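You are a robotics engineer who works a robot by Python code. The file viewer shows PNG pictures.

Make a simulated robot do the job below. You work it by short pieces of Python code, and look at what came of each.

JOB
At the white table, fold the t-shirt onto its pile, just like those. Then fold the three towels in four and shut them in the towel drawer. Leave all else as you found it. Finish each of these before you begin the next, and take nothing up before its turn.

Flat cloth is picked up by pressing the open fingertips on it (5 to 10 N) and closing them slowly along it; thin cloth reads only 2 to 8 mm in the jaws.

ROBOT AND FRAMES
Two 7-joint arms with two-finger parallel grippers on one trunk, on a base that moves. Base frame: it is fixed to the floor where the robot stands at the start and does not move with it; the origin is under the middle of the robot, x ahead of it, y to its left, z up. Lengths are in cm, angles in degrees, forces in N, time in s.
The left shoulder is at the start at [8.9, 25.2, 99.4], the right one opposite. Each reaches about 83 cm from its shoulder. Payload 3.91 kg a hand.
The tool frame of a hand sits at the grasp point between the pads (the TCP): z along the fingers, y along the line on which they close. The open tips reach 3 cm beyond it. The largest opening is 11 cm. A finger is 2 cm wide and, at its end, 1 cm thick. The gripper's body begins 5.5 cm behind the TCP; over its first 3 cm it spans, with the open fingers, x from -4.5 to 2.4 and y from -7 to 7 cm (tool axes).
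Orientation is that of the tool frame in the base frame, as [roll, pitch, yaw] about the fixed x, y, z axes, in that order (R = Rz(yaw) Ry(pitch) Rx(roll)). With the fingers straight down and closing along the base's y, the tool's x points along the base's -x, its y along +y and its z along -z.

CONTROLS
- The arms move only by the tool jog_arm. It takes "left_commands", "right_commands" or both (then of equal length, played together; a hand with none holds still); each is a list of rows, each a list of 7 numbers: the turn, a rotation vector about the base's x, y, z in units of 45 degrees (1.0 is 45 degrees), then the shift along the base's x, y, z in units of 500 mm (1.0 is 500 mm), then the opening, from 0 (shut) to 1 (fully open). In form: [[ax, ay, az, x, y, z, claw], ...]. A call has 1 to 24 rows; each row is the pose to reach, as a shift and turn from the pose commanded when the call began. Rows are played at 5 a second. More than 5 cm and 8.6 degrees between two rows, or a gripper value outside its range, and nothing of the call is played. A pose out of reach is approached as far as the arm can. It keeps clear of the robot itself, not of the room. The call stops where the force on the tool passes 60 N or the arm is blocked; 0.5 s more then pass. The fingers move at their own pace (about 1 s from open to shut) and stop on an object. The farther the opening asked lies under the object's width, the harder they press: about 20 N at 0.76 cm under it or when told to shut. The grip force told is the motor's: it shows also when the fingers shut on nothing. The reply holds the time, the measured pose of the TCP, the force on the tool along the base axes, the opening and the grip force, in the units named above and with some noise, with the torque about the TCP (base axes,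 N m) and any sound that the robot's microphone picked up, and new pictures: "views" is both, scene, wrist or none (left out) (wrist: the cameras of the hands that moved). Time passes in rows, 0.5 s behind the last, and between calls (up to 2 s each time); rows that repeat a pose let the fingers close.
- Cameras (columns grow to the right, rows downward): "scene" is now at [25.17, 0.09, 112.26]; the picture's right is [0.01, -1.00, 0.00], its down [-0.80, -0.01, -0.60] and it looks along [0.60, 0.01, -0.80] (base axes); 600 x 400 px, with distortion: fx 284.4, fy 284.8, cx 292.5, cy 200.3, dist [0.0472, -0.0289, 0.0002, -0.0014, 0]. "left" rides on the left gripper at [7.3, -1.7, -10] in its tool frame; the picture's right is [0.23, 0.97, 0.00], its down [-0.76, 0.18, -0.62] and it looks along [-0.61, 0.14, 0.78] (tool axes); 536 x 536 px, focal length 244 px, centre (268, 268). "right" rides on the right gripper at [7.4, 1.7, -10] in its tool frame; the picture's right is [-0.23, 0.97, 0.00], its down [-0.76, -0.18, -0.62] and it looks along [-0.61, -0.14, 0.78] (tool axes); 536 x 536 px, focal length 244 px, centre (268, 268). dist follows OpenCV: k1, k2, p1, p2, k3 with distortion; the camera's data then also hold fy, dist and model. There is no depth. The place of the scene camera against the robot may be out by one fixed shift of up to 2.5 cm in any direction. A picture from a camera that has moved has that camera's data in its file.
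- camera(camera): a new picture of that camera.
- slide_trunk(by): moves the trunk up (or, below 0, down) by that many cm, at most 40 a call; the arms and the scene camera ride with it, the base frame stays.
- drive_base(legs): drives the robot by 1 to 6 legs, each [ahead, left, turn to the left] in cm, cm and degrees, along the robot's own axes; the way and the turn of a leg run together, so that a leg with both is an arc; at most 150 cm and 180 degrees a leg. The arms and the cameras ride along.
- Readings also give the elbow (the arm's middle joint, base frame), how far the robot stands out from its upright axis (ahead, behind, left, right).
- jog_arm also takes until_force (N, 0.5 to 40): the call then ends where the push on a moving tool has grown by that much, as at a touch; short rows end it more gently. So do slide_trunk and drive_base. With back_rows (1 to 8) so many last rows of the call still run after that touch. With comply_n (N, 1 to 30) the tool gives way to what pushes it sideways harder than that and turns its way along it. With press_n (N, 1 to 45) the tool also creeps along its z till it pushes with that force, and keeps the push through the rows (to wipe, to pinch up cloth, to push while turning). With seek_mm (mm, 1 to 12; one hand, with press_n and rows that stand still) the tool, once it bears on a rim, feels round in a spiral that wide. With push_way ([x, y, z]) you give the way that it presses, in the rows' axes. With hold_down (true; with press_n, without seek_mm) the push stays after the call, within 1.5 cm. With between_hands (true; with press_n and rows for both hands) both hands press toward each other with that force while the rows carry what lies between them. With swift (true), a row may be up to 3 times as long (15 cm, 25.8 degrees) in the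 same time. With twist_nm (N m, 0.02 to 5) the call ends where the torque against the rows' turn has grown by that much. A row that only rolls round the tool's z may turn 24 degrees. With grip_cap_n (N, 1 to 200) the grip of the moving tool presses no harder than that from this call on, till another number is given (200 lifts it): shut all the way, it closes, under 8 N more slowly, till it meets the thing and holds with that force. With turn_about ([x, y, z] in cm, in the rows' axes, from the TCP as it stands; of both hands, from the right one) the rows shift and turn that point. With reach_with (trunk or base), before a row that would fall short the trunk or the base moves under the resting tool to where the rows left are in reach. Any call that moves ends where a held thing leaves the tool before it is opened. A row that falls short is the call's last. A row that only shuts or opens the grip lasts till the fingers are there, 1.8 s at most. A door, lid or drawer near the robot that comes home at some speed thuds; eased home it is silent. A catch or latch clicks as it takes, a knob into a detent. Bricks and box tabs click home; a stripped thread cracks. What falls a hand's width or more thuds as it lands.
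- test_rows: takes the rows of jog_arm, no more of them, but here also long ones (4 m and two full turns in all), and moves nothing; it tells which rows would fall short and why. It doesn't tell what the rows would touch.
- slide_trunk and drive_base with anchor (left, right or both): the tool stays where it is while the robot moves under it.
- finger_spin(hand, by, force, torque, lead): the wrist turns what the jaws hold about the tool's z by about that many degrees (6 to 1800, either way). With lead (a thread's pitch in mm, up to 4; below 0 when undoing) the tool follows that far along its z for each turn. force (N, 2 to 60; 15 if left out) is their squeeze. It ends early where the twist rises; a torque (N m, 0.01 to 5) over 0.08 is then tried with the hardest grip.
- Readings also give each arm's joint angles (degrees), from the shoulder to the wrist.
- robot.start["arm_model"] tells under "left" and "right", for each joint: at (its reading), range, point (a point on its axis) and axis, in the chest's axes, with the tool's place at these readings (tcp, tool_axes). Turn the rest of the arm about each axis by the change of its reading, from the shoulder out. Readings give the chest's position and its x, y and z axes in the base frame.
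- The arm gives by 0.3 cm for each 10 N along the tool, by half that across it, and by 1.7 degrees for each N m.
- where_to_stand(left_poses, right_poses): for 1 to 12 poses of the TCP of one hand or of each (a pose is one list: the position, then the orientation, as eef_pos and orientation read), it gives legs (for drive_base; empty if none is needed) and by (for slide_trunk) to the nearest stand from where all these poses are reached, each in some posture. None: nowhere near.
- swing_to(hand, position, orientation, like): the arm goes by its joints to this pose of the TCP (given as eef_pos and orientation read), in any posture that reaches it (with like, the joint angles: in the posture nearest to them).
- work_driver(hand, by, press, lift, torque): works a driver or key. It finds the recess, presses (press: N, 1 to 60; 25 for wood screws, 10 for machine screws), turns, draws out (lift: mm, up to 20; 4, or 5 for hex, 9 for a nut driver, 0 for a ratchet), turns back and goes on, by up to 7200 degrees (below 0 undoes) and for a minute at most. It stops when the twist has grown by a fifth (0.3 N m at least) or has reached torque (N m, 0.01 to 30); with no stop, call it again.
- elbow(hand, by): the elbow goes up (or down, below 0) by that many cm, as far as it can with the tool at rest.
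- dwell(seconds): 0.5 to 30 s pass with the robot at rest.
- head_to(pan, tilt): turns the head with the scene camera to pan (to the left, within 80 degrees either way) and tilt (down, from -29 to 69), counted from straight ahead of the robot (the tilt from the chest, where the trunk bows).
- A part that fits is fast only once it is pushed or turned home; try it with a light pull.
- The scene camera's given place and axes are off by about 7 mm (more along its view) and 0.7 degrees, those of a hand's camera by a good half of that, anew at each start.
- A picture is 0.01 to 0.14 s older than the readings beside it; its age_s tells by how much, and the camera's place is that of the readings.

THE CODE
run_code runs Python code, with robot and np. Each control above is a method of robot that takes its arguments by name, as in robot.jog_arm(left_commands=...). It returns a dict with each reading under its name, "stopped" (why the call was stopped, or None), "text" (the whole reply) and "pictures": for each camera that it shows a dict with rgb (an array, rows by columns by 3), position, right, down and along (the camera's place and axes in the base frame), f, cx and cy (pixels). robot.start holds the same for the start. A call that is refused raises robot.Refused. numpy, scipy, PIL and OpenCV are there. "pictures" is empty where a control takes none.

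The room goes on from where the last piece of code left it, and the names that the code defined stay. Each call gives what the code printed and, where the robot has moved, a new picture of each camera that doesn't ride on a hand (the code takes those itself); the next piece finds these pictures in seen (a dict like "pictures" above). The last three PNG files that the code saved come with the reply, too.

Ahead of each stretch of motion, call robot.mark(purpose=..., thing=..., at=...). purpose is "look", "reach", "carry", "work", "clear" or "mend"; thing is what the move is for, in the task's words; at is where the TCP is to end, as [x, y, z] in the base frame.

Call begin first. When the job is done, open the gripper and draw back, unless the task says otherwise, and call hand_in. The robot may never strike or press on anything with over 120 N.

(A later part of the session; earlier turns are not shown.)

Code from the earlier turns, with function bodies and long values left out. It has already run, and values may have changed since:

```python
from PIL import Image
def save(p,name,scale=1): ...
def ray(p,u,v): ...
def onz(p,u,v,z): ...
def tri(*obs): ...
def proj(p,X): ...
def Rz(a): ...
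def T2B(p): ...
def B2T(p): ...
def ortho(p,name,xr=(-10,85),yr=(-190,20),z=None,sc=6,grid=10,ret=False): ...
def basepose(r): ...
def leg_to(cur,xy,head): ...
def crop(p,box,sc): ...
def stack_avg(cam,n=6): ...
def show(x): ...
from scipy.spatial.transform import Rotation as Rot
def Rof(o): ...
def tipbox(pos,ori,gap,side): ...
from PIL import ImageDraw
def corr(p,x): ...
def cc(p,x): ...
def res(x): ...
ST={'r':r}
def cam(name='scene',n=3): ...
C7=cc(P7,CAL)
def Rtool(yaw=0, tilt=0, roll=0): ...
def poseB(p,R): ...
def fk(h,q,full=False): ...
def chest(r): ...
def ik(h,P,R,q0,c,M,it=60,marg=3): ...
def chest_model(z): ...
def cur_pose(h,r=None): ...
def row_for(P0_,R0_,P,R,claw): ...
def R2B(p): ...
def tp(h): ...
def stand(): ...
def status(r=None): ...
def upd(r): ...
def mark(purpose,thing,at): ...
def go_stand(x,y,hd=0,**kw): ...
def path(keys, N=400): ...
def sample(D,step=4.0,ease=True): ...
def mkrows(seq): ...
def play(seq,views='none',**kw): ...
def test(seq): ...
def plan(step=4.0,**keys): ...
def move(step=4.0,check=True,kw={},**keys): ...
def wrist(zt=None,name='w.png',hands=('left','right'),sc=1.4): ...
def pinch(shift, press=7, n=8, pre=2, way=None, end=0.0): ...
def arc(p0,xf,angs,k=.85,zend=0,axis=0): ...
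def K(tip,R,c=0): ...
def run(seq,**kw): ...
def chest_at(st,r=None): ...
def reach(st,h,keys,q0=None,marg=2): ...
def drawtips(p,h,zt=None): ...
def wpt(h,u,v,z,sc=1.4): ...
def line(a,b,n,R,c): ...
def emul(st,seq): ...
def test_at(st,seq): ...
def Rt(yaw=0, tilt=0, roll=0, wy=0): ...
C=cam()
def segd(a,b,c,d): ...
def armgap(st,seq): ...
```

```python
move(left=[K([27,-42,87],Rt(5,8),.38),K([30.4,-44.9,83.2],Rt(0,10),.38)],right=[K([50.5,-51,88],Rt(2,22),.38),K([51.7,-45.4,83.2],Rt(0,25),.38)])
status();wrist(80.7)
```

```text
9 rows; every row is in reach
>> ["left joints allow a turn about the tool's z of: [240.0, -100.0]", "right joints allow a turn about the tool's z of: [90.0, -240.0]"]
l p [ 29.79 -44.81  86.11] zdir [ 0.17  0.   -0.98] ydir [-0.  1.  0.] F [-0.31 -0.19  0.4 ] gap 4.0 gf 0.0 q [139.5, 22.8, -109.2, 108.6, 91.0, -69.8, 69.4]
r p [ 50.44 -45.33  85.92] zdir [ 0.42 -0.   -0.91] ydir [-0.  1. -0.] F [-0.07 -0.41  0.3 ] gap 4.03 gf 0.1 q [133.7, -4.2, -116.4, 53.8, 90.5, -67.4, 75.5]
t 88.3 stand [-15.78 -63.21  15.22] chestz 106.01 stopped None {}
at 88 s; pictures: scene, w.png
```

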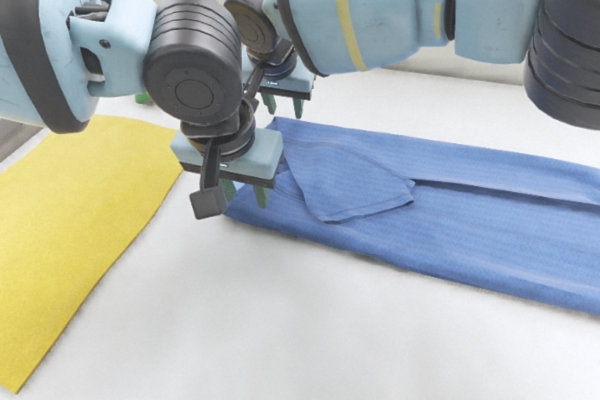

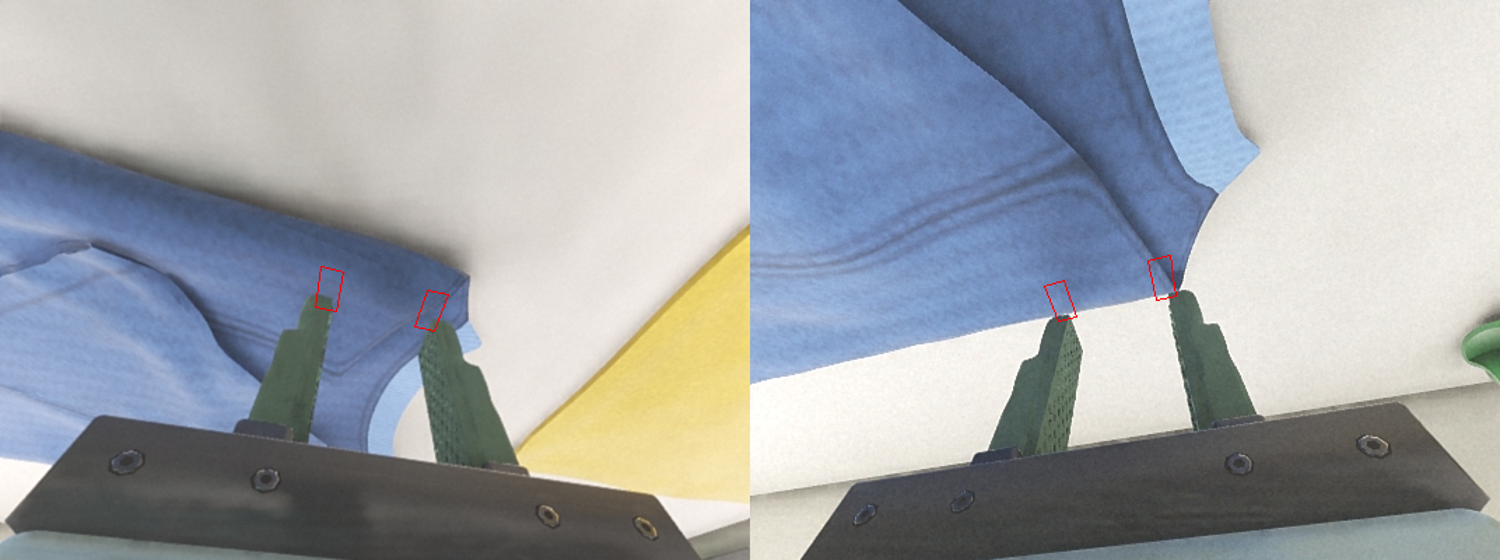

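```python
mark('work','t-shirt',[30,-46.5,83.5])
play({'left':[K([30.4,-45.0,81.3],Rt(0,10),.38)],'right':[K([51.4,-45.8,81.5],Rt(0,25),.38)]})
r=pinch({'left':[0,-1.5,0],'right':[0,-1.5,0]},pre=4,way=[0,0,-1],n=7,press=8)
status()
mark('work','t-shirt',[30,-55,96])
move(step=3,left=[K([30.4,-47.3,85],Rt(0,10)),K([30.4,-51,91],Rt(0,10)),K([30.4,-55,94.5],Rt(0,10))],right=[K([51.2,-48,85],Rt(0,25)),K([51.2,-51.7,91],Rt(0,25)),K([51.2,-55.7,94.5],Rt(0,25))])
status();wrist()
```

```text
>> ["left joints allow a turn about the tool's z of: [240.0, -100.0]", "right joints allow a turn about the tool's z of: [90.0, -250.0]"]
>> ["left joints allow a turn about the tool's z of: [240.0, -100.0]", "right joints allow a turn about the tool's z of: [90.0, -250.0]"]
l p [ 29.94 -46.48  83.64] zdir [ 0.18  0.   -0.98] ydir [0. 1. 0.] F [0.53 1.18 8.2 ] gap 0.76 gf 5.2 q [136.7, 19.7, -110.6, 107.1, 88.1, -67.8, 71.8]
r p [ 50.05 -47.24  83.18] zdir [ 0.43  0.01 -0.9 ] ydir [-0.    1.    0.01] F [-0.51  0.56  7.6 ] gap 0.32 gf 19.9 q [132.3, -0.2, -117.9, 60.7, 86.5, -64.1, 80.5]
t 92.0 stand [-15.78 -63.21  15.22] chestz 106.18 stopped None {}
7 rows; every row is in reach
>> ["left joints allow a turn about the tool's z of: [240.0, -110.0]", "right joints allow a turn about the tool's z of: [100.0, -240.0]"]
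l p [ 29.9  -54.99  97.09] zdir [ 0.17 -0.01 -0.98] ydir [ 0.    1.   -0.01] F [ 0.32 -0.26 -0.1 ] gap 0.61 gf 2.6 q [147.1, 8.7, -97.9, 98.0, 103.7, -79.6, 72.1]
r p [ 50.   -55.68  96.81] zdir [ 0.42 -0.01 -0.91] ydir [ 0.    1.   -0.01] F [-0.17 -0.14  0.2 ] gap 0.29 gf 19.4 q [147.0, 15.4, -112.3, 77.0, 92.1, -74.4, 75.5]
t 93.9 stand [-15.78 -63.21  15.22] chestz 106.16 stopped None {}
at 94 s; pictures: scene, w.png
```

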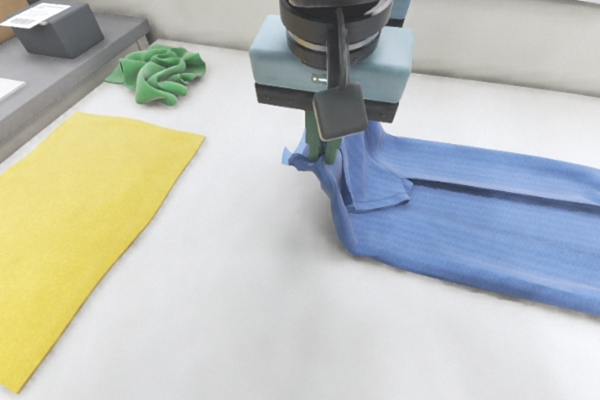

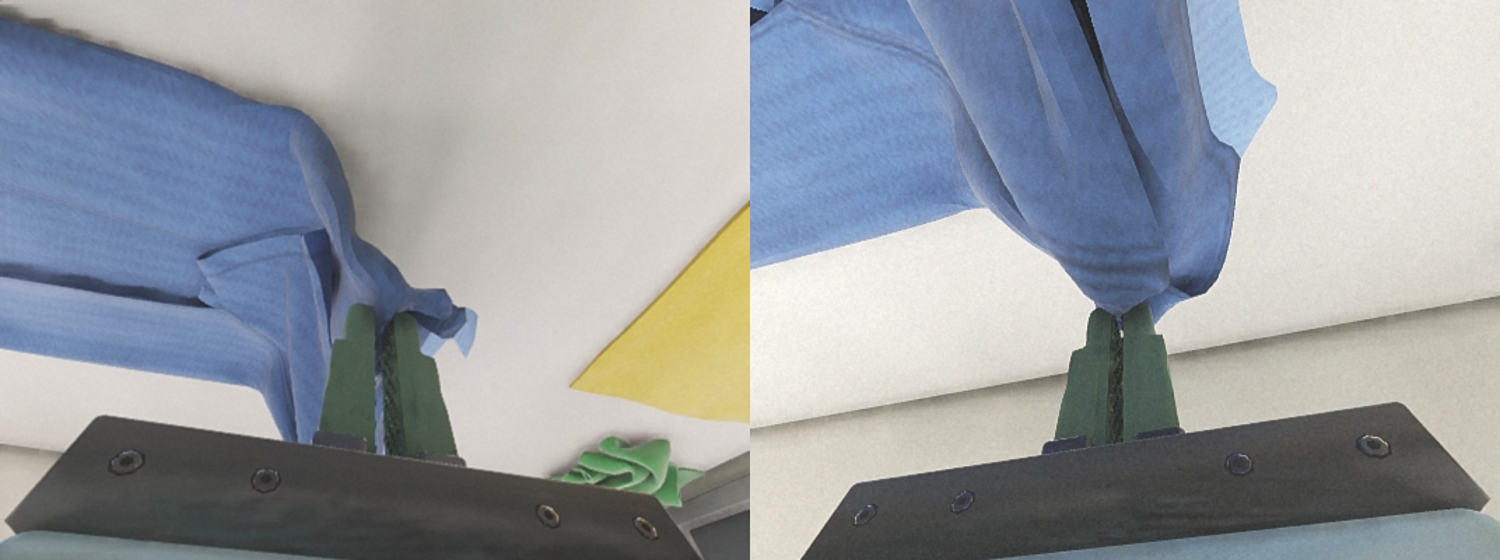

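```python
mark('work','t-shirt',[30,-92,97])
st=stand()
go_stand(st[0],st[1]-36.5,st[2])
status();wrist()
C=cam();ortho(C,'o.png',xr=(10,70),yr=(-130,-50),sc=12,grid=5,z=80.8)
```

```text
l p [ 29.61 -90.7   97.08] zdir [ 0.17 -0.01 -0.98] ydir [ 0.    1.   -0.01] F [ 0.03 -0.67 -0.1 ] gap 0.61 gf 2.3 q [147.1, 8.9, -97.9, 98.2, 103.7, -79.6, 72.2]
r p [ 49.8  -91.51  96.82] zdir [ 0.42 -0.01 -0.91] ydir [ 0.    1.   -0.01] F [-0.26 -0.1   0.1 ] gap 0.29 gf 20.4 q [147.0, 15.4, -112.3, 77.1, 92.1, -74.4, 75.6]
t 98.0 stand [-16.16 -98.9   15.52] chestz 106.17 stopped None {}
at 98 s; pictures: scene, w.png, o.png
```

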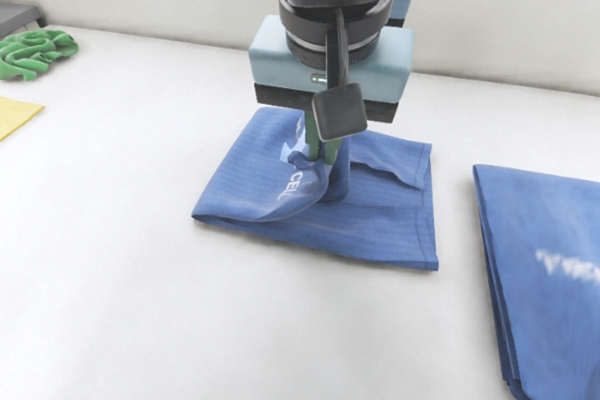

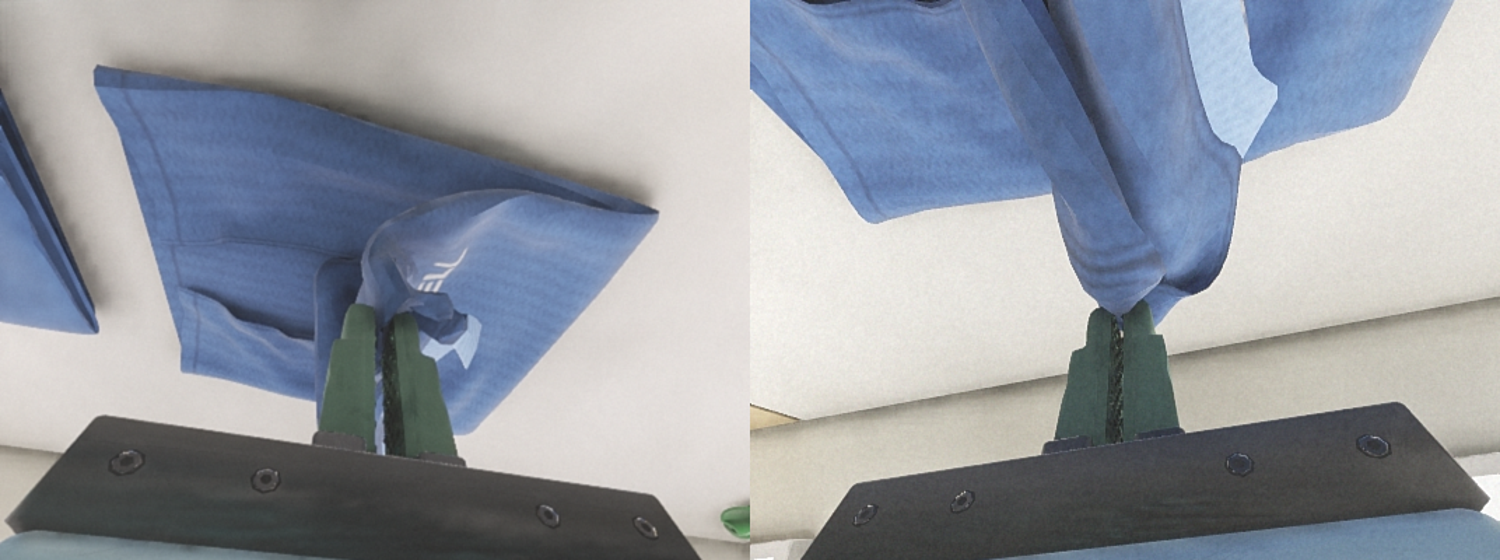

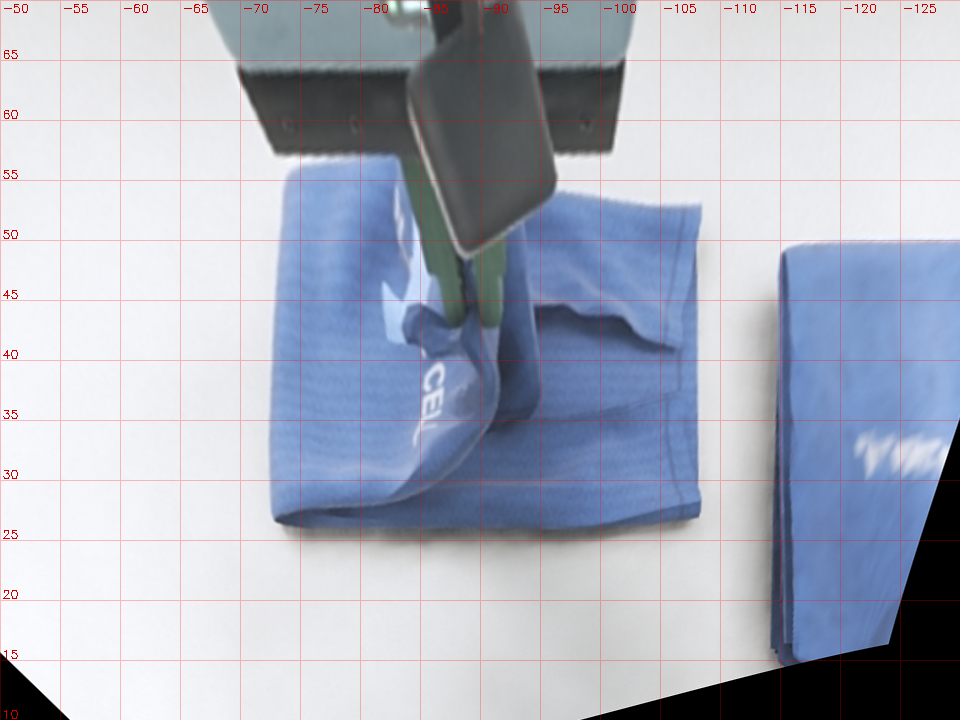

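```python
mark('work','t-shirt',[29.5,-101,86])
go_stand(-15.5,-107.5,13,anchor='both');status()
move(step=2.5,left=[K([29.4,-95,90.5],Rt(0,10,12)),K([29.3,-98,86.5],Rt(0,10,24)),K([29.2,-99.3,84],Rt(0,10,32))],right=[K([51.4,-95.5,90.5],Rt(0,25,12)),K([51.5,-98.3,86.5],Rt(0,25,24)),K([51.6,-99.5,84],Rt(0,25,32))])
status();wrist()
C=cam();ortho(C,'o.png',xr=(10,70),yr=(-130,-50),sc=12,grid=5,z=81.2)
```

```text
l p [ 29.69 -90.59  97.11] zdir [ 0.18 -0.01 -0.98] ydir [ 0.    1.   -0.01] F [-0.02 -0.54  0.2 ] gap 0.61 gf 2.8 q [147.5, 26.0, -99.6, 108.7, 102.1, -80.4, 68.0]
r p [ 49.8  -91.36  96.78] zdir [ 0.42 -0.01 -0.91] ydir [ 0.    1.   -0.01] F [-0.26 -0.32  0.2 ] gap 0.29 gf 20.1 q [142.1, -4.1, -109.0, 54.3, 93.9, -77.1, 70.6]
t 100.9 stand [ -15.61 -107.93   12.82] chestz 106.13 stopped None {}
8 rows; every row is in reach
>> ["left joints allow a turn about the tool's z of: [250.0, -50.0]", "right joints allow a turn about the tool's z of: [90.0, -270.0]"]
l p [  28.69 -100.87   86.55] zdir [ 0.17  0.52 -0.83] ydir [-0.    0.85  0.53] F [ 0.56 -0.47 -1.1 ] gap 0.61 gf 1.8 q [138.8, -9.7, -109.1, 92.1, 92.2, -99.1, 81.9]
r p [  50.33 -100.86   86.32] zdir [ 0.42  0.48 -0.77] ydir [-0.    0.85  0.53] F [ 0.09 -0.04  0.4 ] gap 0.29 gf 20.1 q [131.7, 29.5, -109.7, 91.0, 74.4, -39.8, 92.3]
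t 104.0 stand [ -15.61 -107.94   12.82] chestz 106.11 stopped None {}
at 104 s; pictures: scene, w.png, o.png
```

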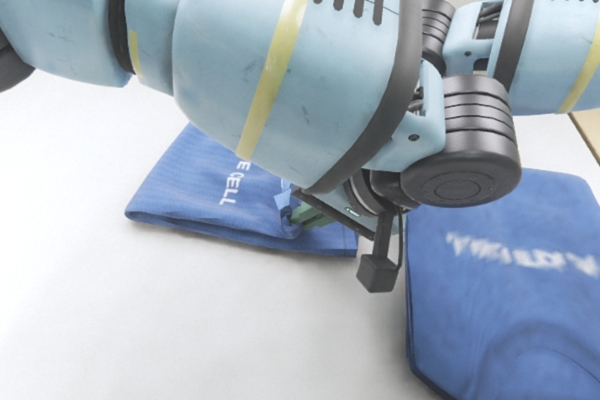

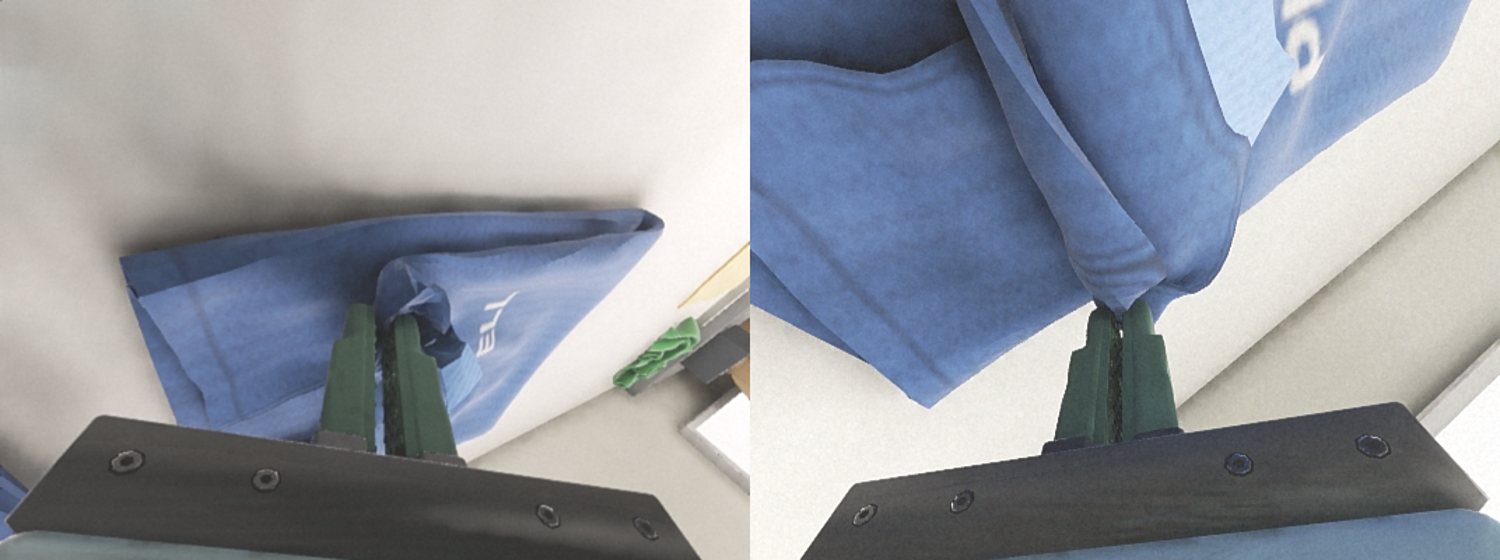

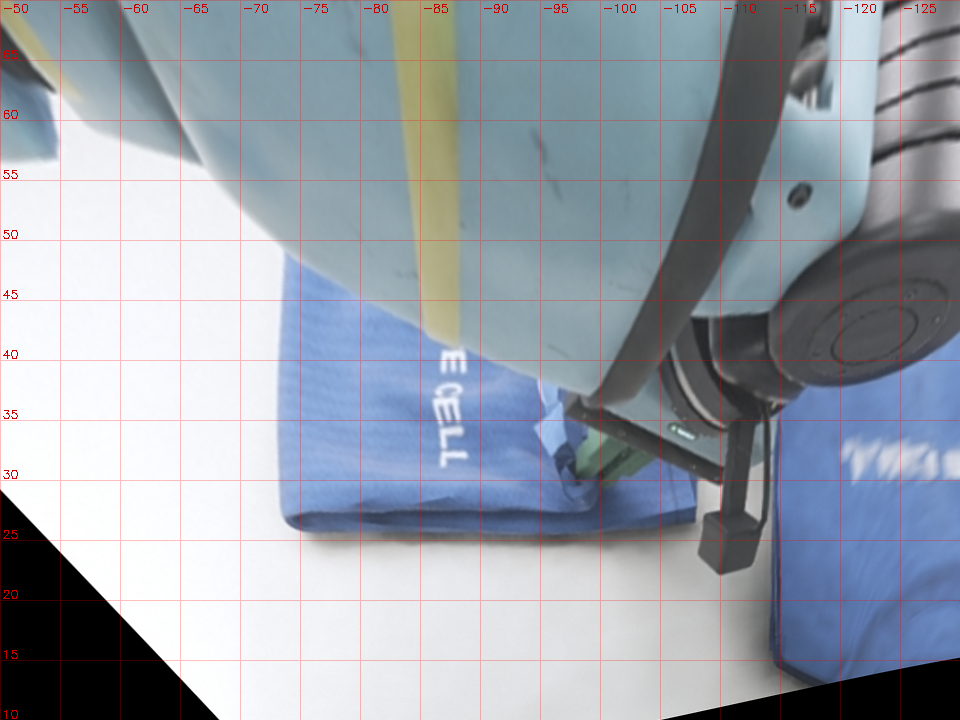

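```python
mark('clear','t-shirt',[29,-99,93])
L=[K([29.2,-99.5,83.8],Rt(0,10,32),.15),K([29.2,-100,83.8],Rt(0,10,31),.3),K([29.2,-101,84.3],Rt(0,10,27),.33),K([29.2,-102,86],Rt(0,10,20),.33),K([29.2,-101.5,88.8],Rt(0,9,13),.25),K([29.3,-99,90.5],Rt(0,7,6),.15),K([29.5,-95.5,91],Rt(0,5,0),.05)]
Rr=[K([51.6,-99.7,83.8],Rt(0,25,32),.15),K([51.6,-100.2,83.8],Rt(0,25,31),.3),K([51.6,-101.2,84.3],Rt(0,25,27),.33),K([51.6,-102.2,86],Rt(0,25,20),.33),K([51.6,-101.7,88.8],Rt(0,24,13),.25),K([51.6,-99.2,90.5],Rt(0,22,6),.15),K([51.6,-95.7,91],Rt(0,20,0),.05)]
run({'left':L,'right':Rr})
status();wrist()
C=cam();ortho(C,'o.png',xr=(10,70),yr=(-130,-50),sc=12,grid=5,z=81.5)
```

```text
7 rows; every row is in reach
>> ["left joints allow a turn about the tool's z of: [240.0, -100.0]", "right joints allow a turn about the tool's z of: [100.0, -240.0]"]
l p [ 29.19 -95.46  93.99] zdir [ 0.09 -0.01 -1.  ] ydir [ 0.    1.   -0.01] F [-0.19 -0.9  -0.3 ] gap 0.47 gf 0.0 q [138.2, 18.4, -93.5, 104.4, 99.7, -86.0, 72.7]
r p [ 50.53 -95.69  93.84] zdir [ 0.34 -0.   -0.94] ydir [ 0.01  1.   -0.  ] F [-0.2  -0.68  0.4 ] gap 0.58 gf 0.1 q [141.0, 3.1, -110.5, 60.7, 96.4, -75.2, 69.5]
t 105.9 stand [ -15.61 -107.93   12.72] chestz 106.06 stopped None {}
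at 107 s; pictures: scene, w.png, o.png
```

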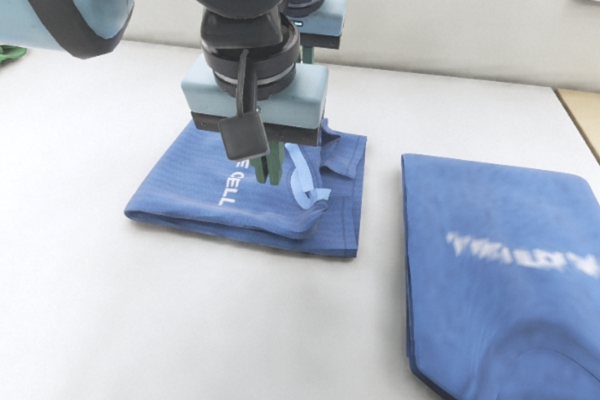

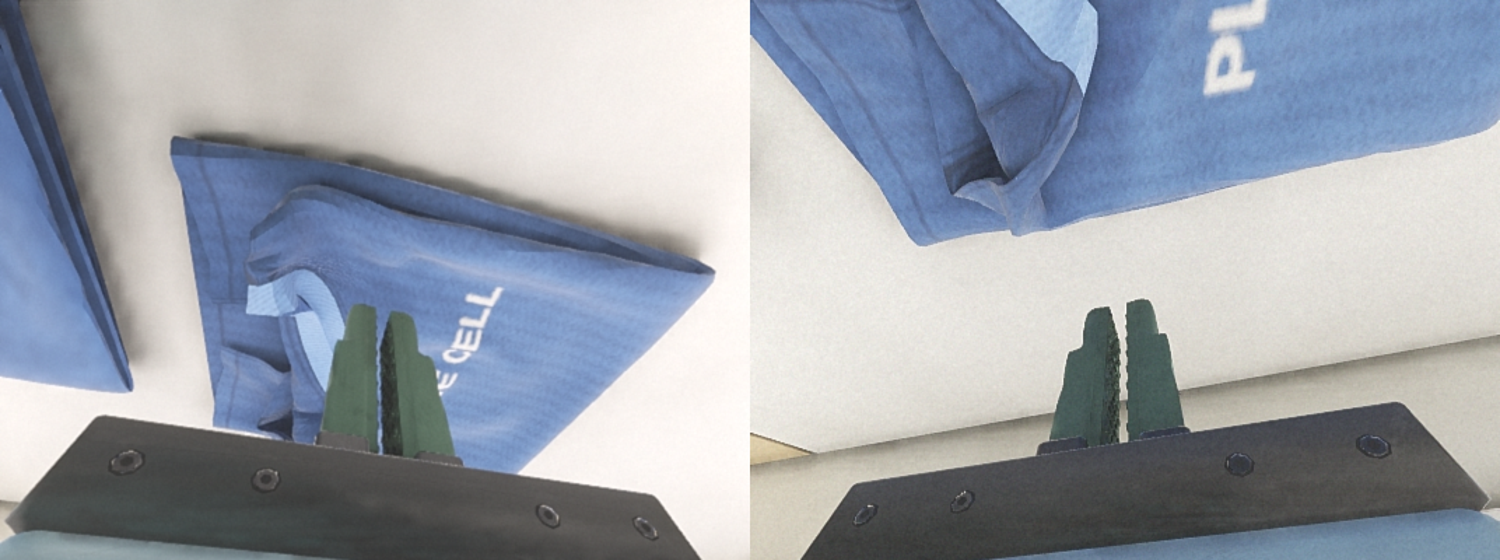

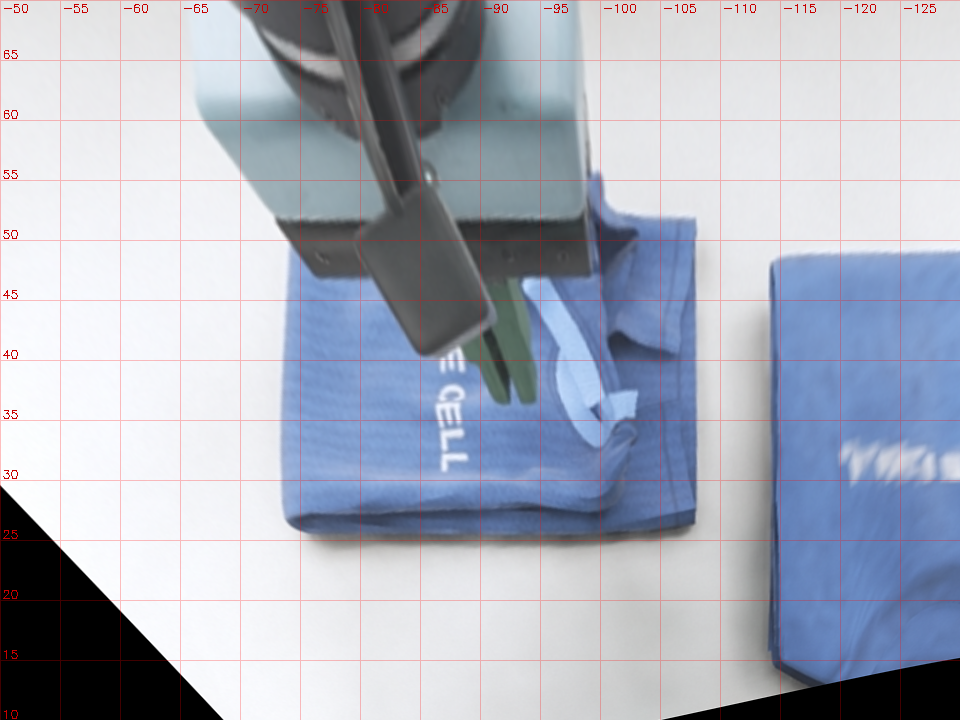

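```python
CL=cam('left',4);CR=cam('right',4)
a=crop(CL,(100,70,340,330),3.5);b=crop(CR,(20,0,300,200),3.2)
W=Image.new('RGB',(1740,910));W.paste(a,(0,0));W.paste(b,(840,0));W.save('a.png')
crop(C,(230,100,390,270),6).save('b.png')
ortho(CL,'o1.png',xr=(20,60),yr=(-115,-80),sc=18,grid=5,z=82.5);ortho(CR,'o2.png',xr=(20,60),yr=(-115,-80),sc=18,grid=5,z=82.5)
Image.fromarray(np.hstack([np.array(Image.open('o1.png')),np.array(Image.open('o2.png'))])).save('o.png')
```

```text
at 107 s; pictures: o1.png, o2.png, o.png
```

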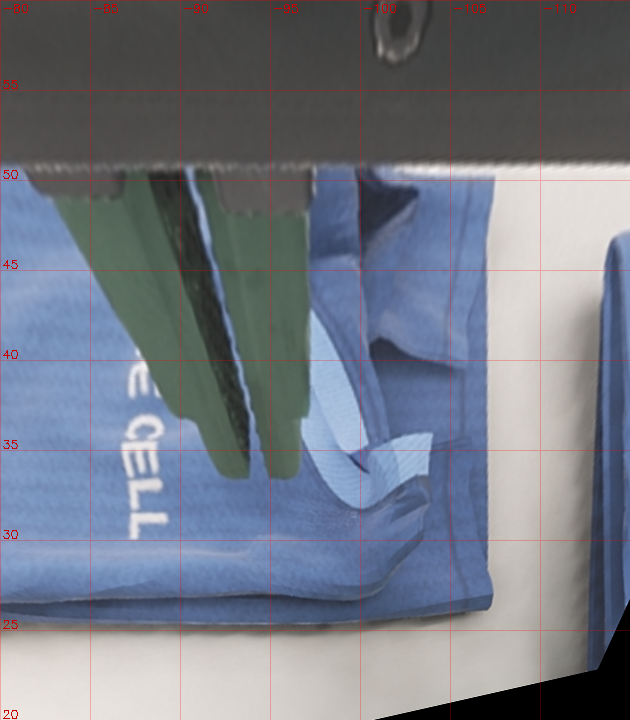

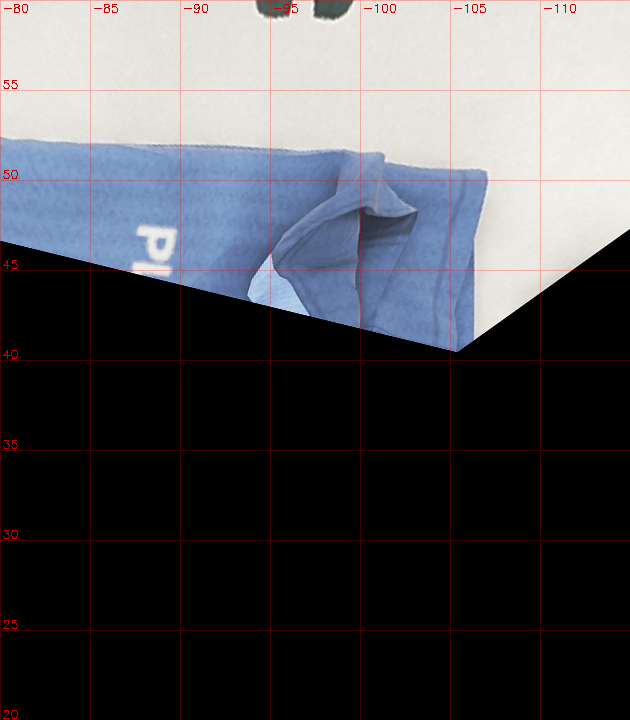

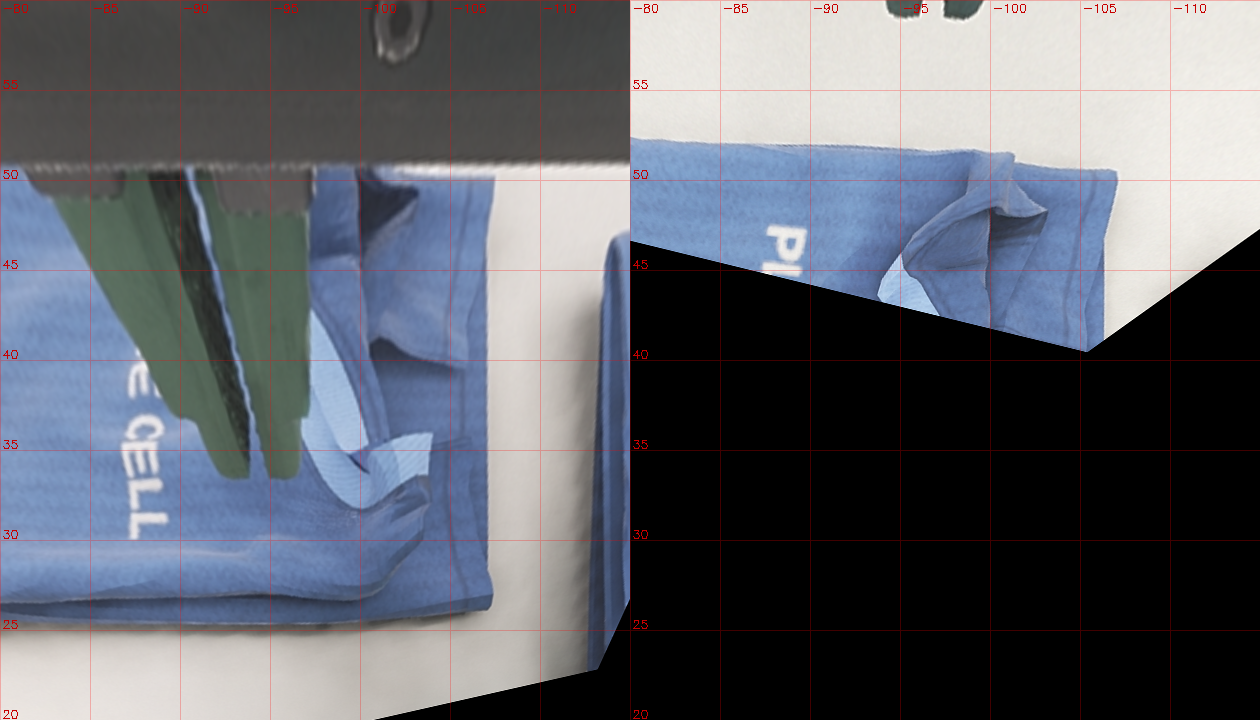

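```python
mark('work','t-shirt',[29,-108,85])
def tl(a,b,n,R,c=0): return [K(np.array(a,float)+(np.array(b,float)-a)*(i+1)/n,R,c) for i in range(n)]
RL,RR=Rt(0,17),Rt(0,20)
sa=plan(3.0,left=[K([29.5,-94.5,87],Rt(0,13)),K([29.6,-94.5,83.2],RL)],right=[K([48.5,-91.5,87],RR),K([47,-90.5,82.9],RR)])
sa['left']+=tl([29.6,-94.5,83.2],[29.3,-101,82.5],6,RL)+tl([29.3,-101,82.5],[28.8,-107.5,82.1],5,RL)+[K([28.8,-108.8,83.8],RL),K([28.8,-108.5,87],RL,.1),K([28.8,-107,90.5],Rt(0,12),.2)]
sa['right']+=tl([47,-90.5,82.9],[47,-101,82.1],6,RR)+tl([47,-101,82.1],[47.8,-109.3,81.8],5,RR)+[K([48,-110.3,83.6],RR),K([48.5,-110,87],RR,.1),K([50,-108,90.5],RR,.2)]
run(sa)
status();wrist()
C=cam();ortho(C,'o.png',xr=(10,70),yr=(-130,-50),sc=12,grid=5,z=81.5)
```

```text
19 rows; every row is in reach
>> ["left joints allow a turn about the tool's z of: [250.0, -90.0]", "right joints allow a turn about the tool's z of: [100.0, -240.0]"]
l p [  28.18 -107.08   93.41] zdir [ 0.21 -0.   -0.98] ydir [ 0.  1. -0.] F [ 0.17 -0.84 -0.2 ] gap 2.2 gf 0.0 q [136.5, 0.7, -90.8, 99.4, 91.1, -86.2, 86.0]
r p [  49.01 -107.99   93.36] zdir [ 0.34  0.   -0.94] ydir [-0.01  1.    0.  ] F [-0.21 -0.23  0.1 ] gap 2.2 gf 0.1 q [147.4, 24.5, -115.5, 87.6, 93.5, -70.5, 73.6]
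t 111.0 stand [ -15.61 -107.95   12.82] chestz 106.11 stopped None {}
at 111 s; pictures: scene, w.png, o.png
```

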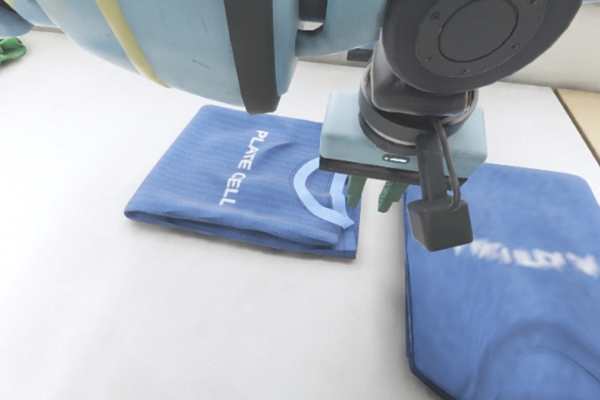

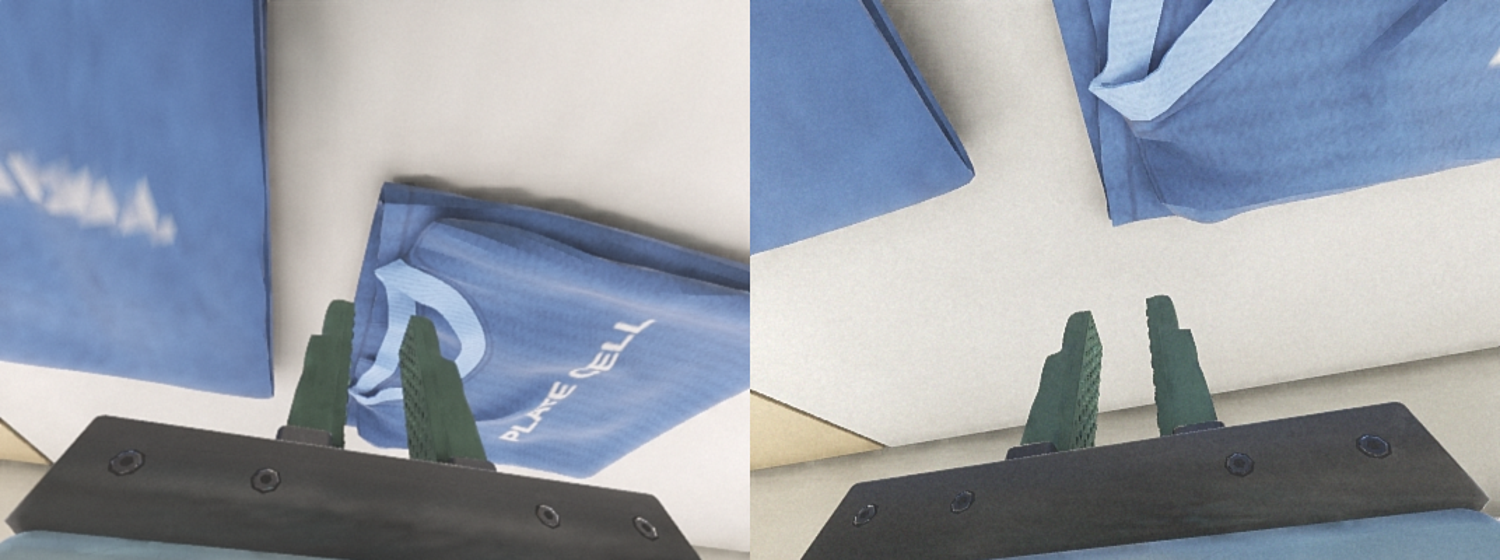

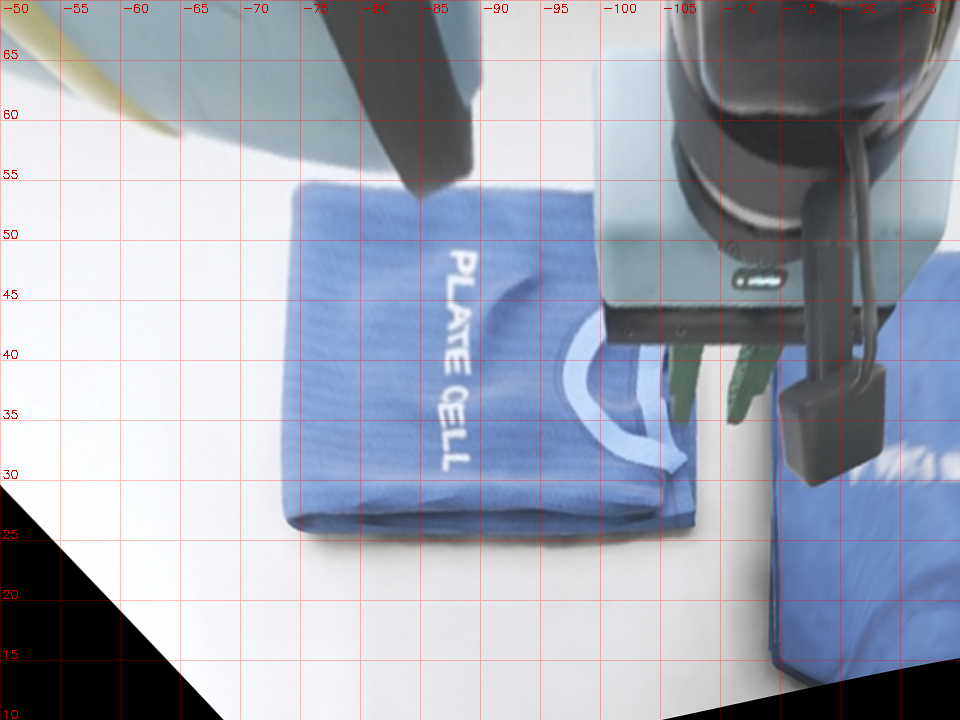

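```python
CL=cam('left',4);CR=cam('right',4)
A=[]
for p in(CL,CR):
    ortho(p,'tmp.png',xr=(20,58),yr=(-116,-92),sc=24,grid=2,z=81.0);A.append(np.array(Image.open('tmp.png')))
Image.fromarray(np.hstack(A)).save('o.png')
```

```text
at 111 s; pictures: tmp.png, o.png
```

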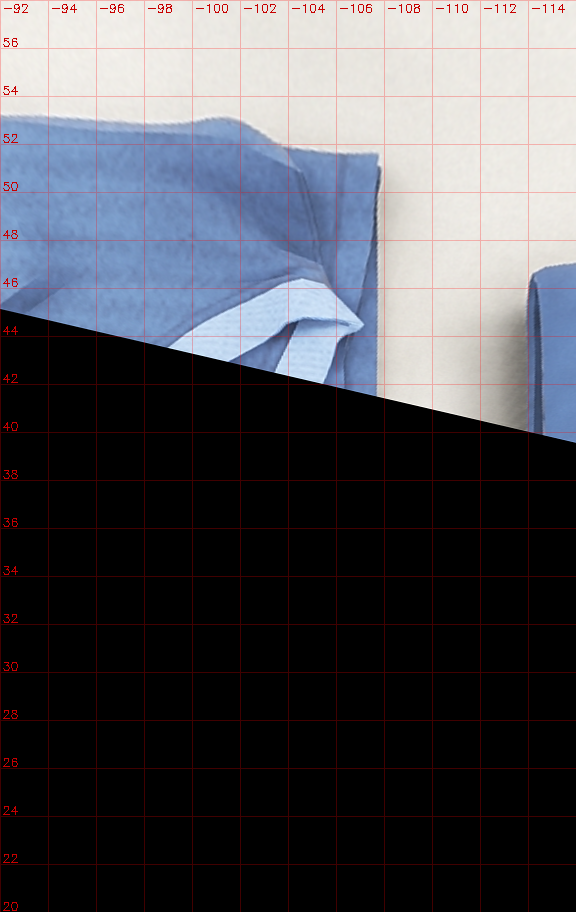

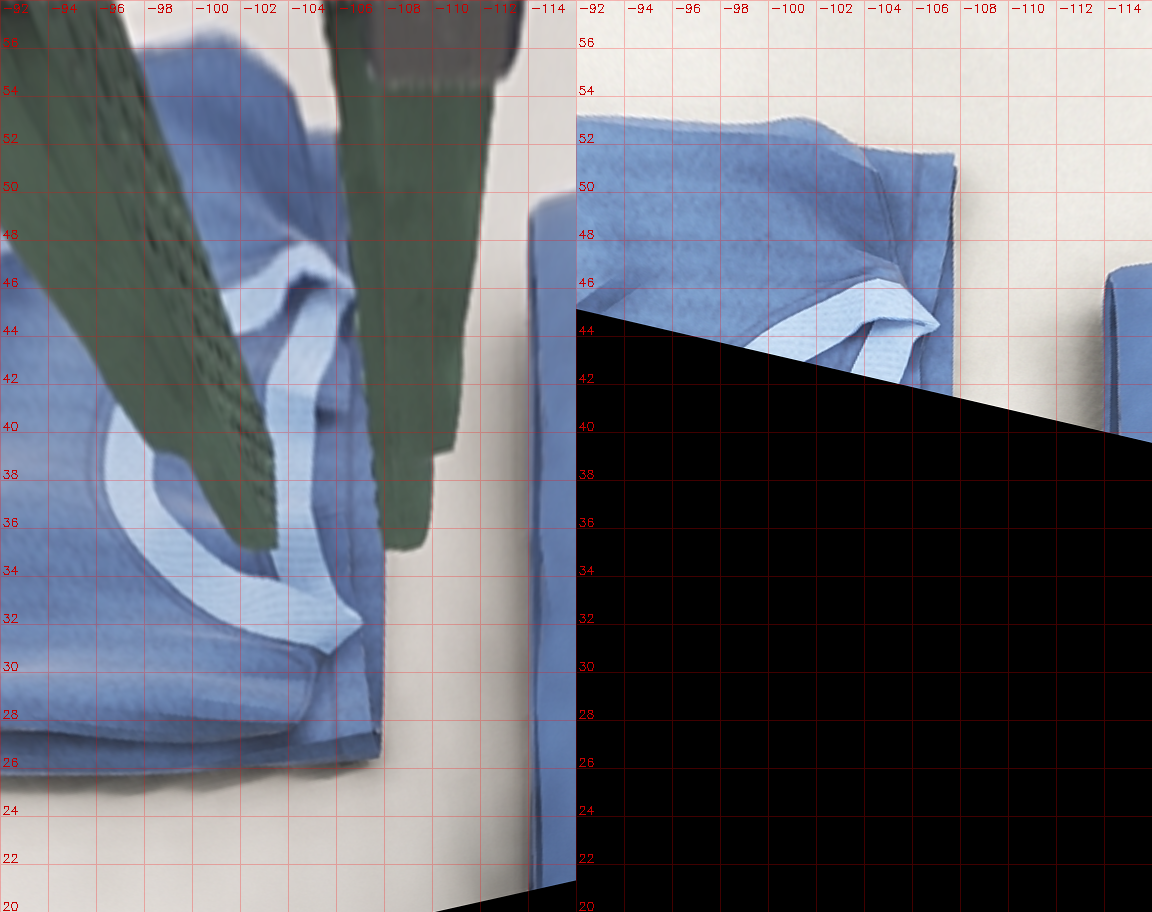

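```python
print('leg foot',B2T(onz(C7,365,327,0)),B2T(onz(C7,380,327,0)))
def pair(c,psi,roll,tl_=8,tr_=12,half=10.2,cl=0):
    d=Rz(np.radians(psi))@np.array([half,0,0]);c=np.array(c,float)
    return K(c-d,Rt(psi,tl_,roll),cl),K(c+d,Rt(psi,tr_,roll),cl)
def pairs(L): 
    a=[pair(*x) for x in L]; return {'left':[k[0] for k in a],'right':[k[1] for k in a]}
lift=pairs([([40,-102,81],0,8),([38.5,-98,90],0,12),([36,-95,101],-12,20,8,14),([36,-96,111],-40,30,5,10),([38,-97,115.5],-77,40,0,0)])
test(sample(path(lift),4))
lay=pairs([([27,-127.2,115.5],-90,40,0,0),([44,-127.2,114],-90,45,0,0),([35,-127.2,103],-90,35,0,0),([24,-127.2,92],-90,20,0,0),([17,-127.2,85],-90,5,0,0)])
test_at([-28,-127,0],lay)
print(armgap(stand(),lift))
```

```text
leg foot [   1.63 -146.7     0.  ] [   1.59 -153.49   -0.  ]
18 rows; left hand would fall short: row 12, 13, 14, 15, 16, 17, 18 (row 12: the arm would meet the robot's body; short by 1.7 cm and 5.0 degrees; another posture of the arm reaches the last pose; with reach_with the robot looks for a place from which the rows are in reach)
[-28, -127, 0] every row is in reach
[np.float64(16.3), np.float64(16.7), np.float64(18.1), np.float64(18.1), np.float64(20.2)]
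at 111 s; pictures: scene
```

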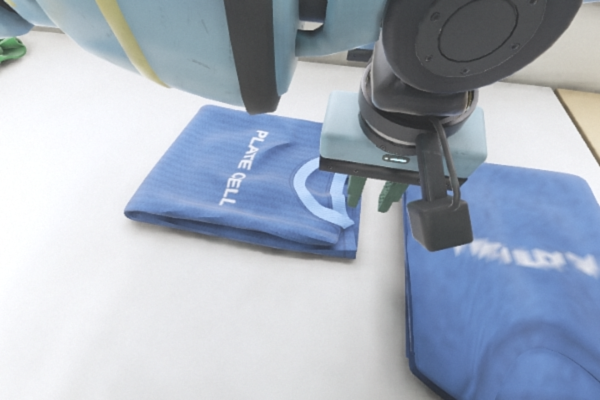

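```python
for L in ([([40,-102,81],0,8),([40,-97,90],0,10),([40,-92,101],-12,14,8,20),([41,-91,111],-40,22,5,18),([44,-93,115.5],-77,35,0,0)],
          [([40,-102,81],0,8),([40,-97,90],0,8),([40,-92,100],-20,12,8,20),([42,-90,109],-50,22,5,15),([46,-93,115.5],-77,40,0,0)]):
    lift=pairs(L);test(sample(path(lift),4));print(armgap(stand(),lift))
```

```text
19 rows; every row is in reach
[np.float64(16.3), np.float64(16.6), np.float64(15.5), np.float64(15.5), np.float64(20.2)]
18 rows; every row is in reach
[np.float64(16.3), np.float64(16.0), np.float64(15.6), np.float64(16.4), np.float64(20.8)]
at 111 s; pictures: scene
```

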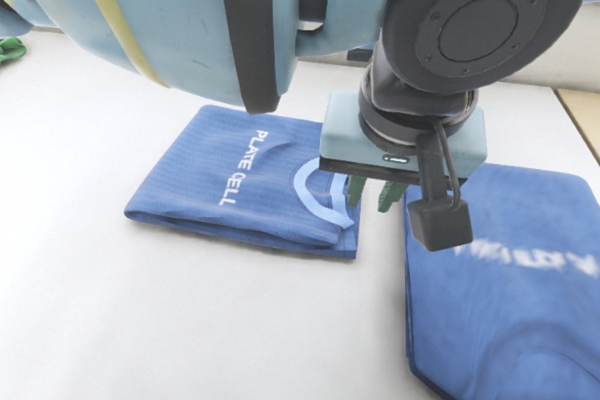

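```python
mark('reach','t-shirt',[29.4,-105.2,84.5])
move(step=3,left=[K([29.7,-105,86],Rt(0,9,4),.62),K([29.8,-104.9,82.6],Rt(0,8,6),.62)],right=[K([50,-105.5,86],Rt(0,14,4),.62),K([50.0,-105.2,82.6],Rt(0,12,6),.62)])
status()
def drawtips(p,h,zt=None):
    im=Image.fromarray(p['rgb']).copy();d=ImageDraw.Draw(im)
    pos,R=cur_pose(h);g=ST['r'][h+'_finger_gap']
    if zt:
        Bs=[np.array([pos+R@np.array([a,side*(g/2+b),3.0]) for a,b in((-1,0),(1,0),(1,1),(-1,1))]) for side in(1,-1)]
        lo=min(B[:,2].min() for B in Bs)
        for B in Bs:
            B[:,2]+=zt-lo;d.polygon([tuple(x) for x in proj(p,B)],outline='red')
    return np.array(im)
wrist(80.2)
```

```text
4 rows; every row is in reach
>> ["left joints allow a turn about the tool's z of: [250.0, -90.0]", "right joints allow a turn about the tool's z of: [100.0, -240.0]"]
l p [  29.42 -105.13   85.48] zdir [ 0.13  0.1  -0.99] ydir [0.   0.99 0.11] F [-0.3  -0.41 -0.1 ] gap 6.8 gf 0.0 q [129.9, -1.0, -98.2, 94.6, 87.9, -86.2, 82.2]
r p [  49.39 -105.5    85.46] zdir [ 0.21  0.1  -0.97] ydir [0.01 0.99 0.11] F [0.  0.  0.1] gap 6.88 gf 0.1 q [137.0, 22.3, -114.3, 80.0, 97.3, -64.1, 69.9]
t 112.3 stand [ -15.61 -107.94   12.82] chestz 106.06 stopped None {}
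at 112 s; pictures: scene, w.png
```

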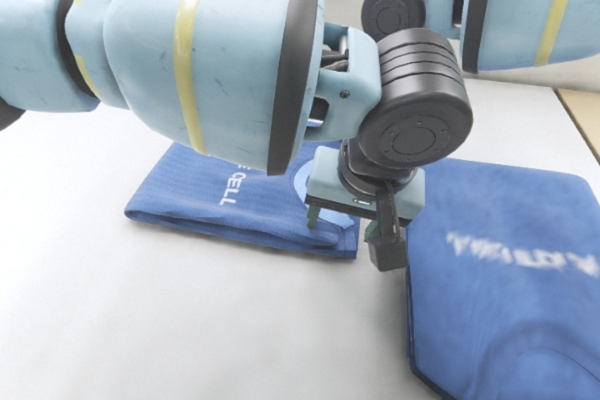

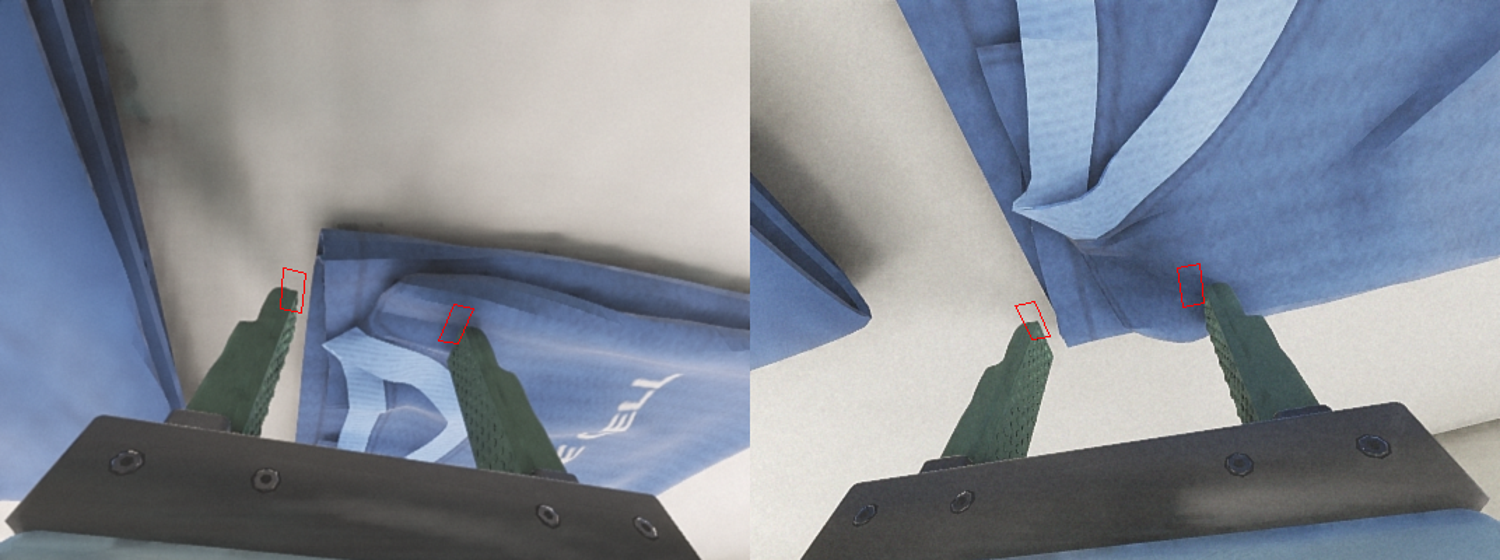

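```python
mark('work','t-shirt',[29.4,-102.8,83.7])
play({'left':[K([29.8,-104.9,81.3],Rt(0,8,6),.62)],'right':[K([50.0,-105.2,81.2],Rt(0,12,6),.62)]})
def tip(h):
    p,R=tp(h);return p+3*R[:,2]
seq={}
for h,tt in(('left',8),('right',12)):
    t0=tip(h);n=11
    seq[h]=[K(t0,Rt(0,tt,6),.62)]*4+[K(t0+np.array([0,2.8,-.1])*f,Rt(0,tt,6+7*f),.62*(1-f)) for f in np.arange(1,n+1)/n]+[K(t0+[0,2.8,-.1],Rt(0,tt,13),0)]
play(seq,press_n=9,push_way=[0,0,-1.])
status();print(tip('left'),tip('right'));wrist()
```

```text
>> ["left joints allow a turn about the tool's z of: [250.0, -90.0]", "right joints allow a turn about the tool's z of: [100.0, -240.0]"]
>> ["left joints allow a turn about the tool's z of: [250.0, -90.0]", "right joints allow a turn about the tool's z of: [100.0, -240.0]"]
l p [  29.34 -102.96   83.75] zdir [ 0.15  0.22 -0.96] ydir [-0.    0.97  0.22] F [ 0.55 -2.66  9.4 ] gap 1.12 gf 20.0 q [130.4, -1.6, -102.2, 95.0, 86.4, -88.7, 82.6]
r p [  49.34 -103.08   83.35] zdir [ 0.21  0.22 -0.95] ydir [0.01 0.97 0.23] F [-1.2  -2.42  9.7 ] gap 1.26 gf 18.8 q [132.6, 22.5, -111.7, 79.5, 95.4, -57.5, 71.0]
t 116.8 stand [ -15.61 -107.94   12.82] chestz 106.01 stopped None {}
[  29.78 -102.3    80.86] [  49.97 -102.4    80.5 ]
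at 117 s; pictures: scene, w.png
```

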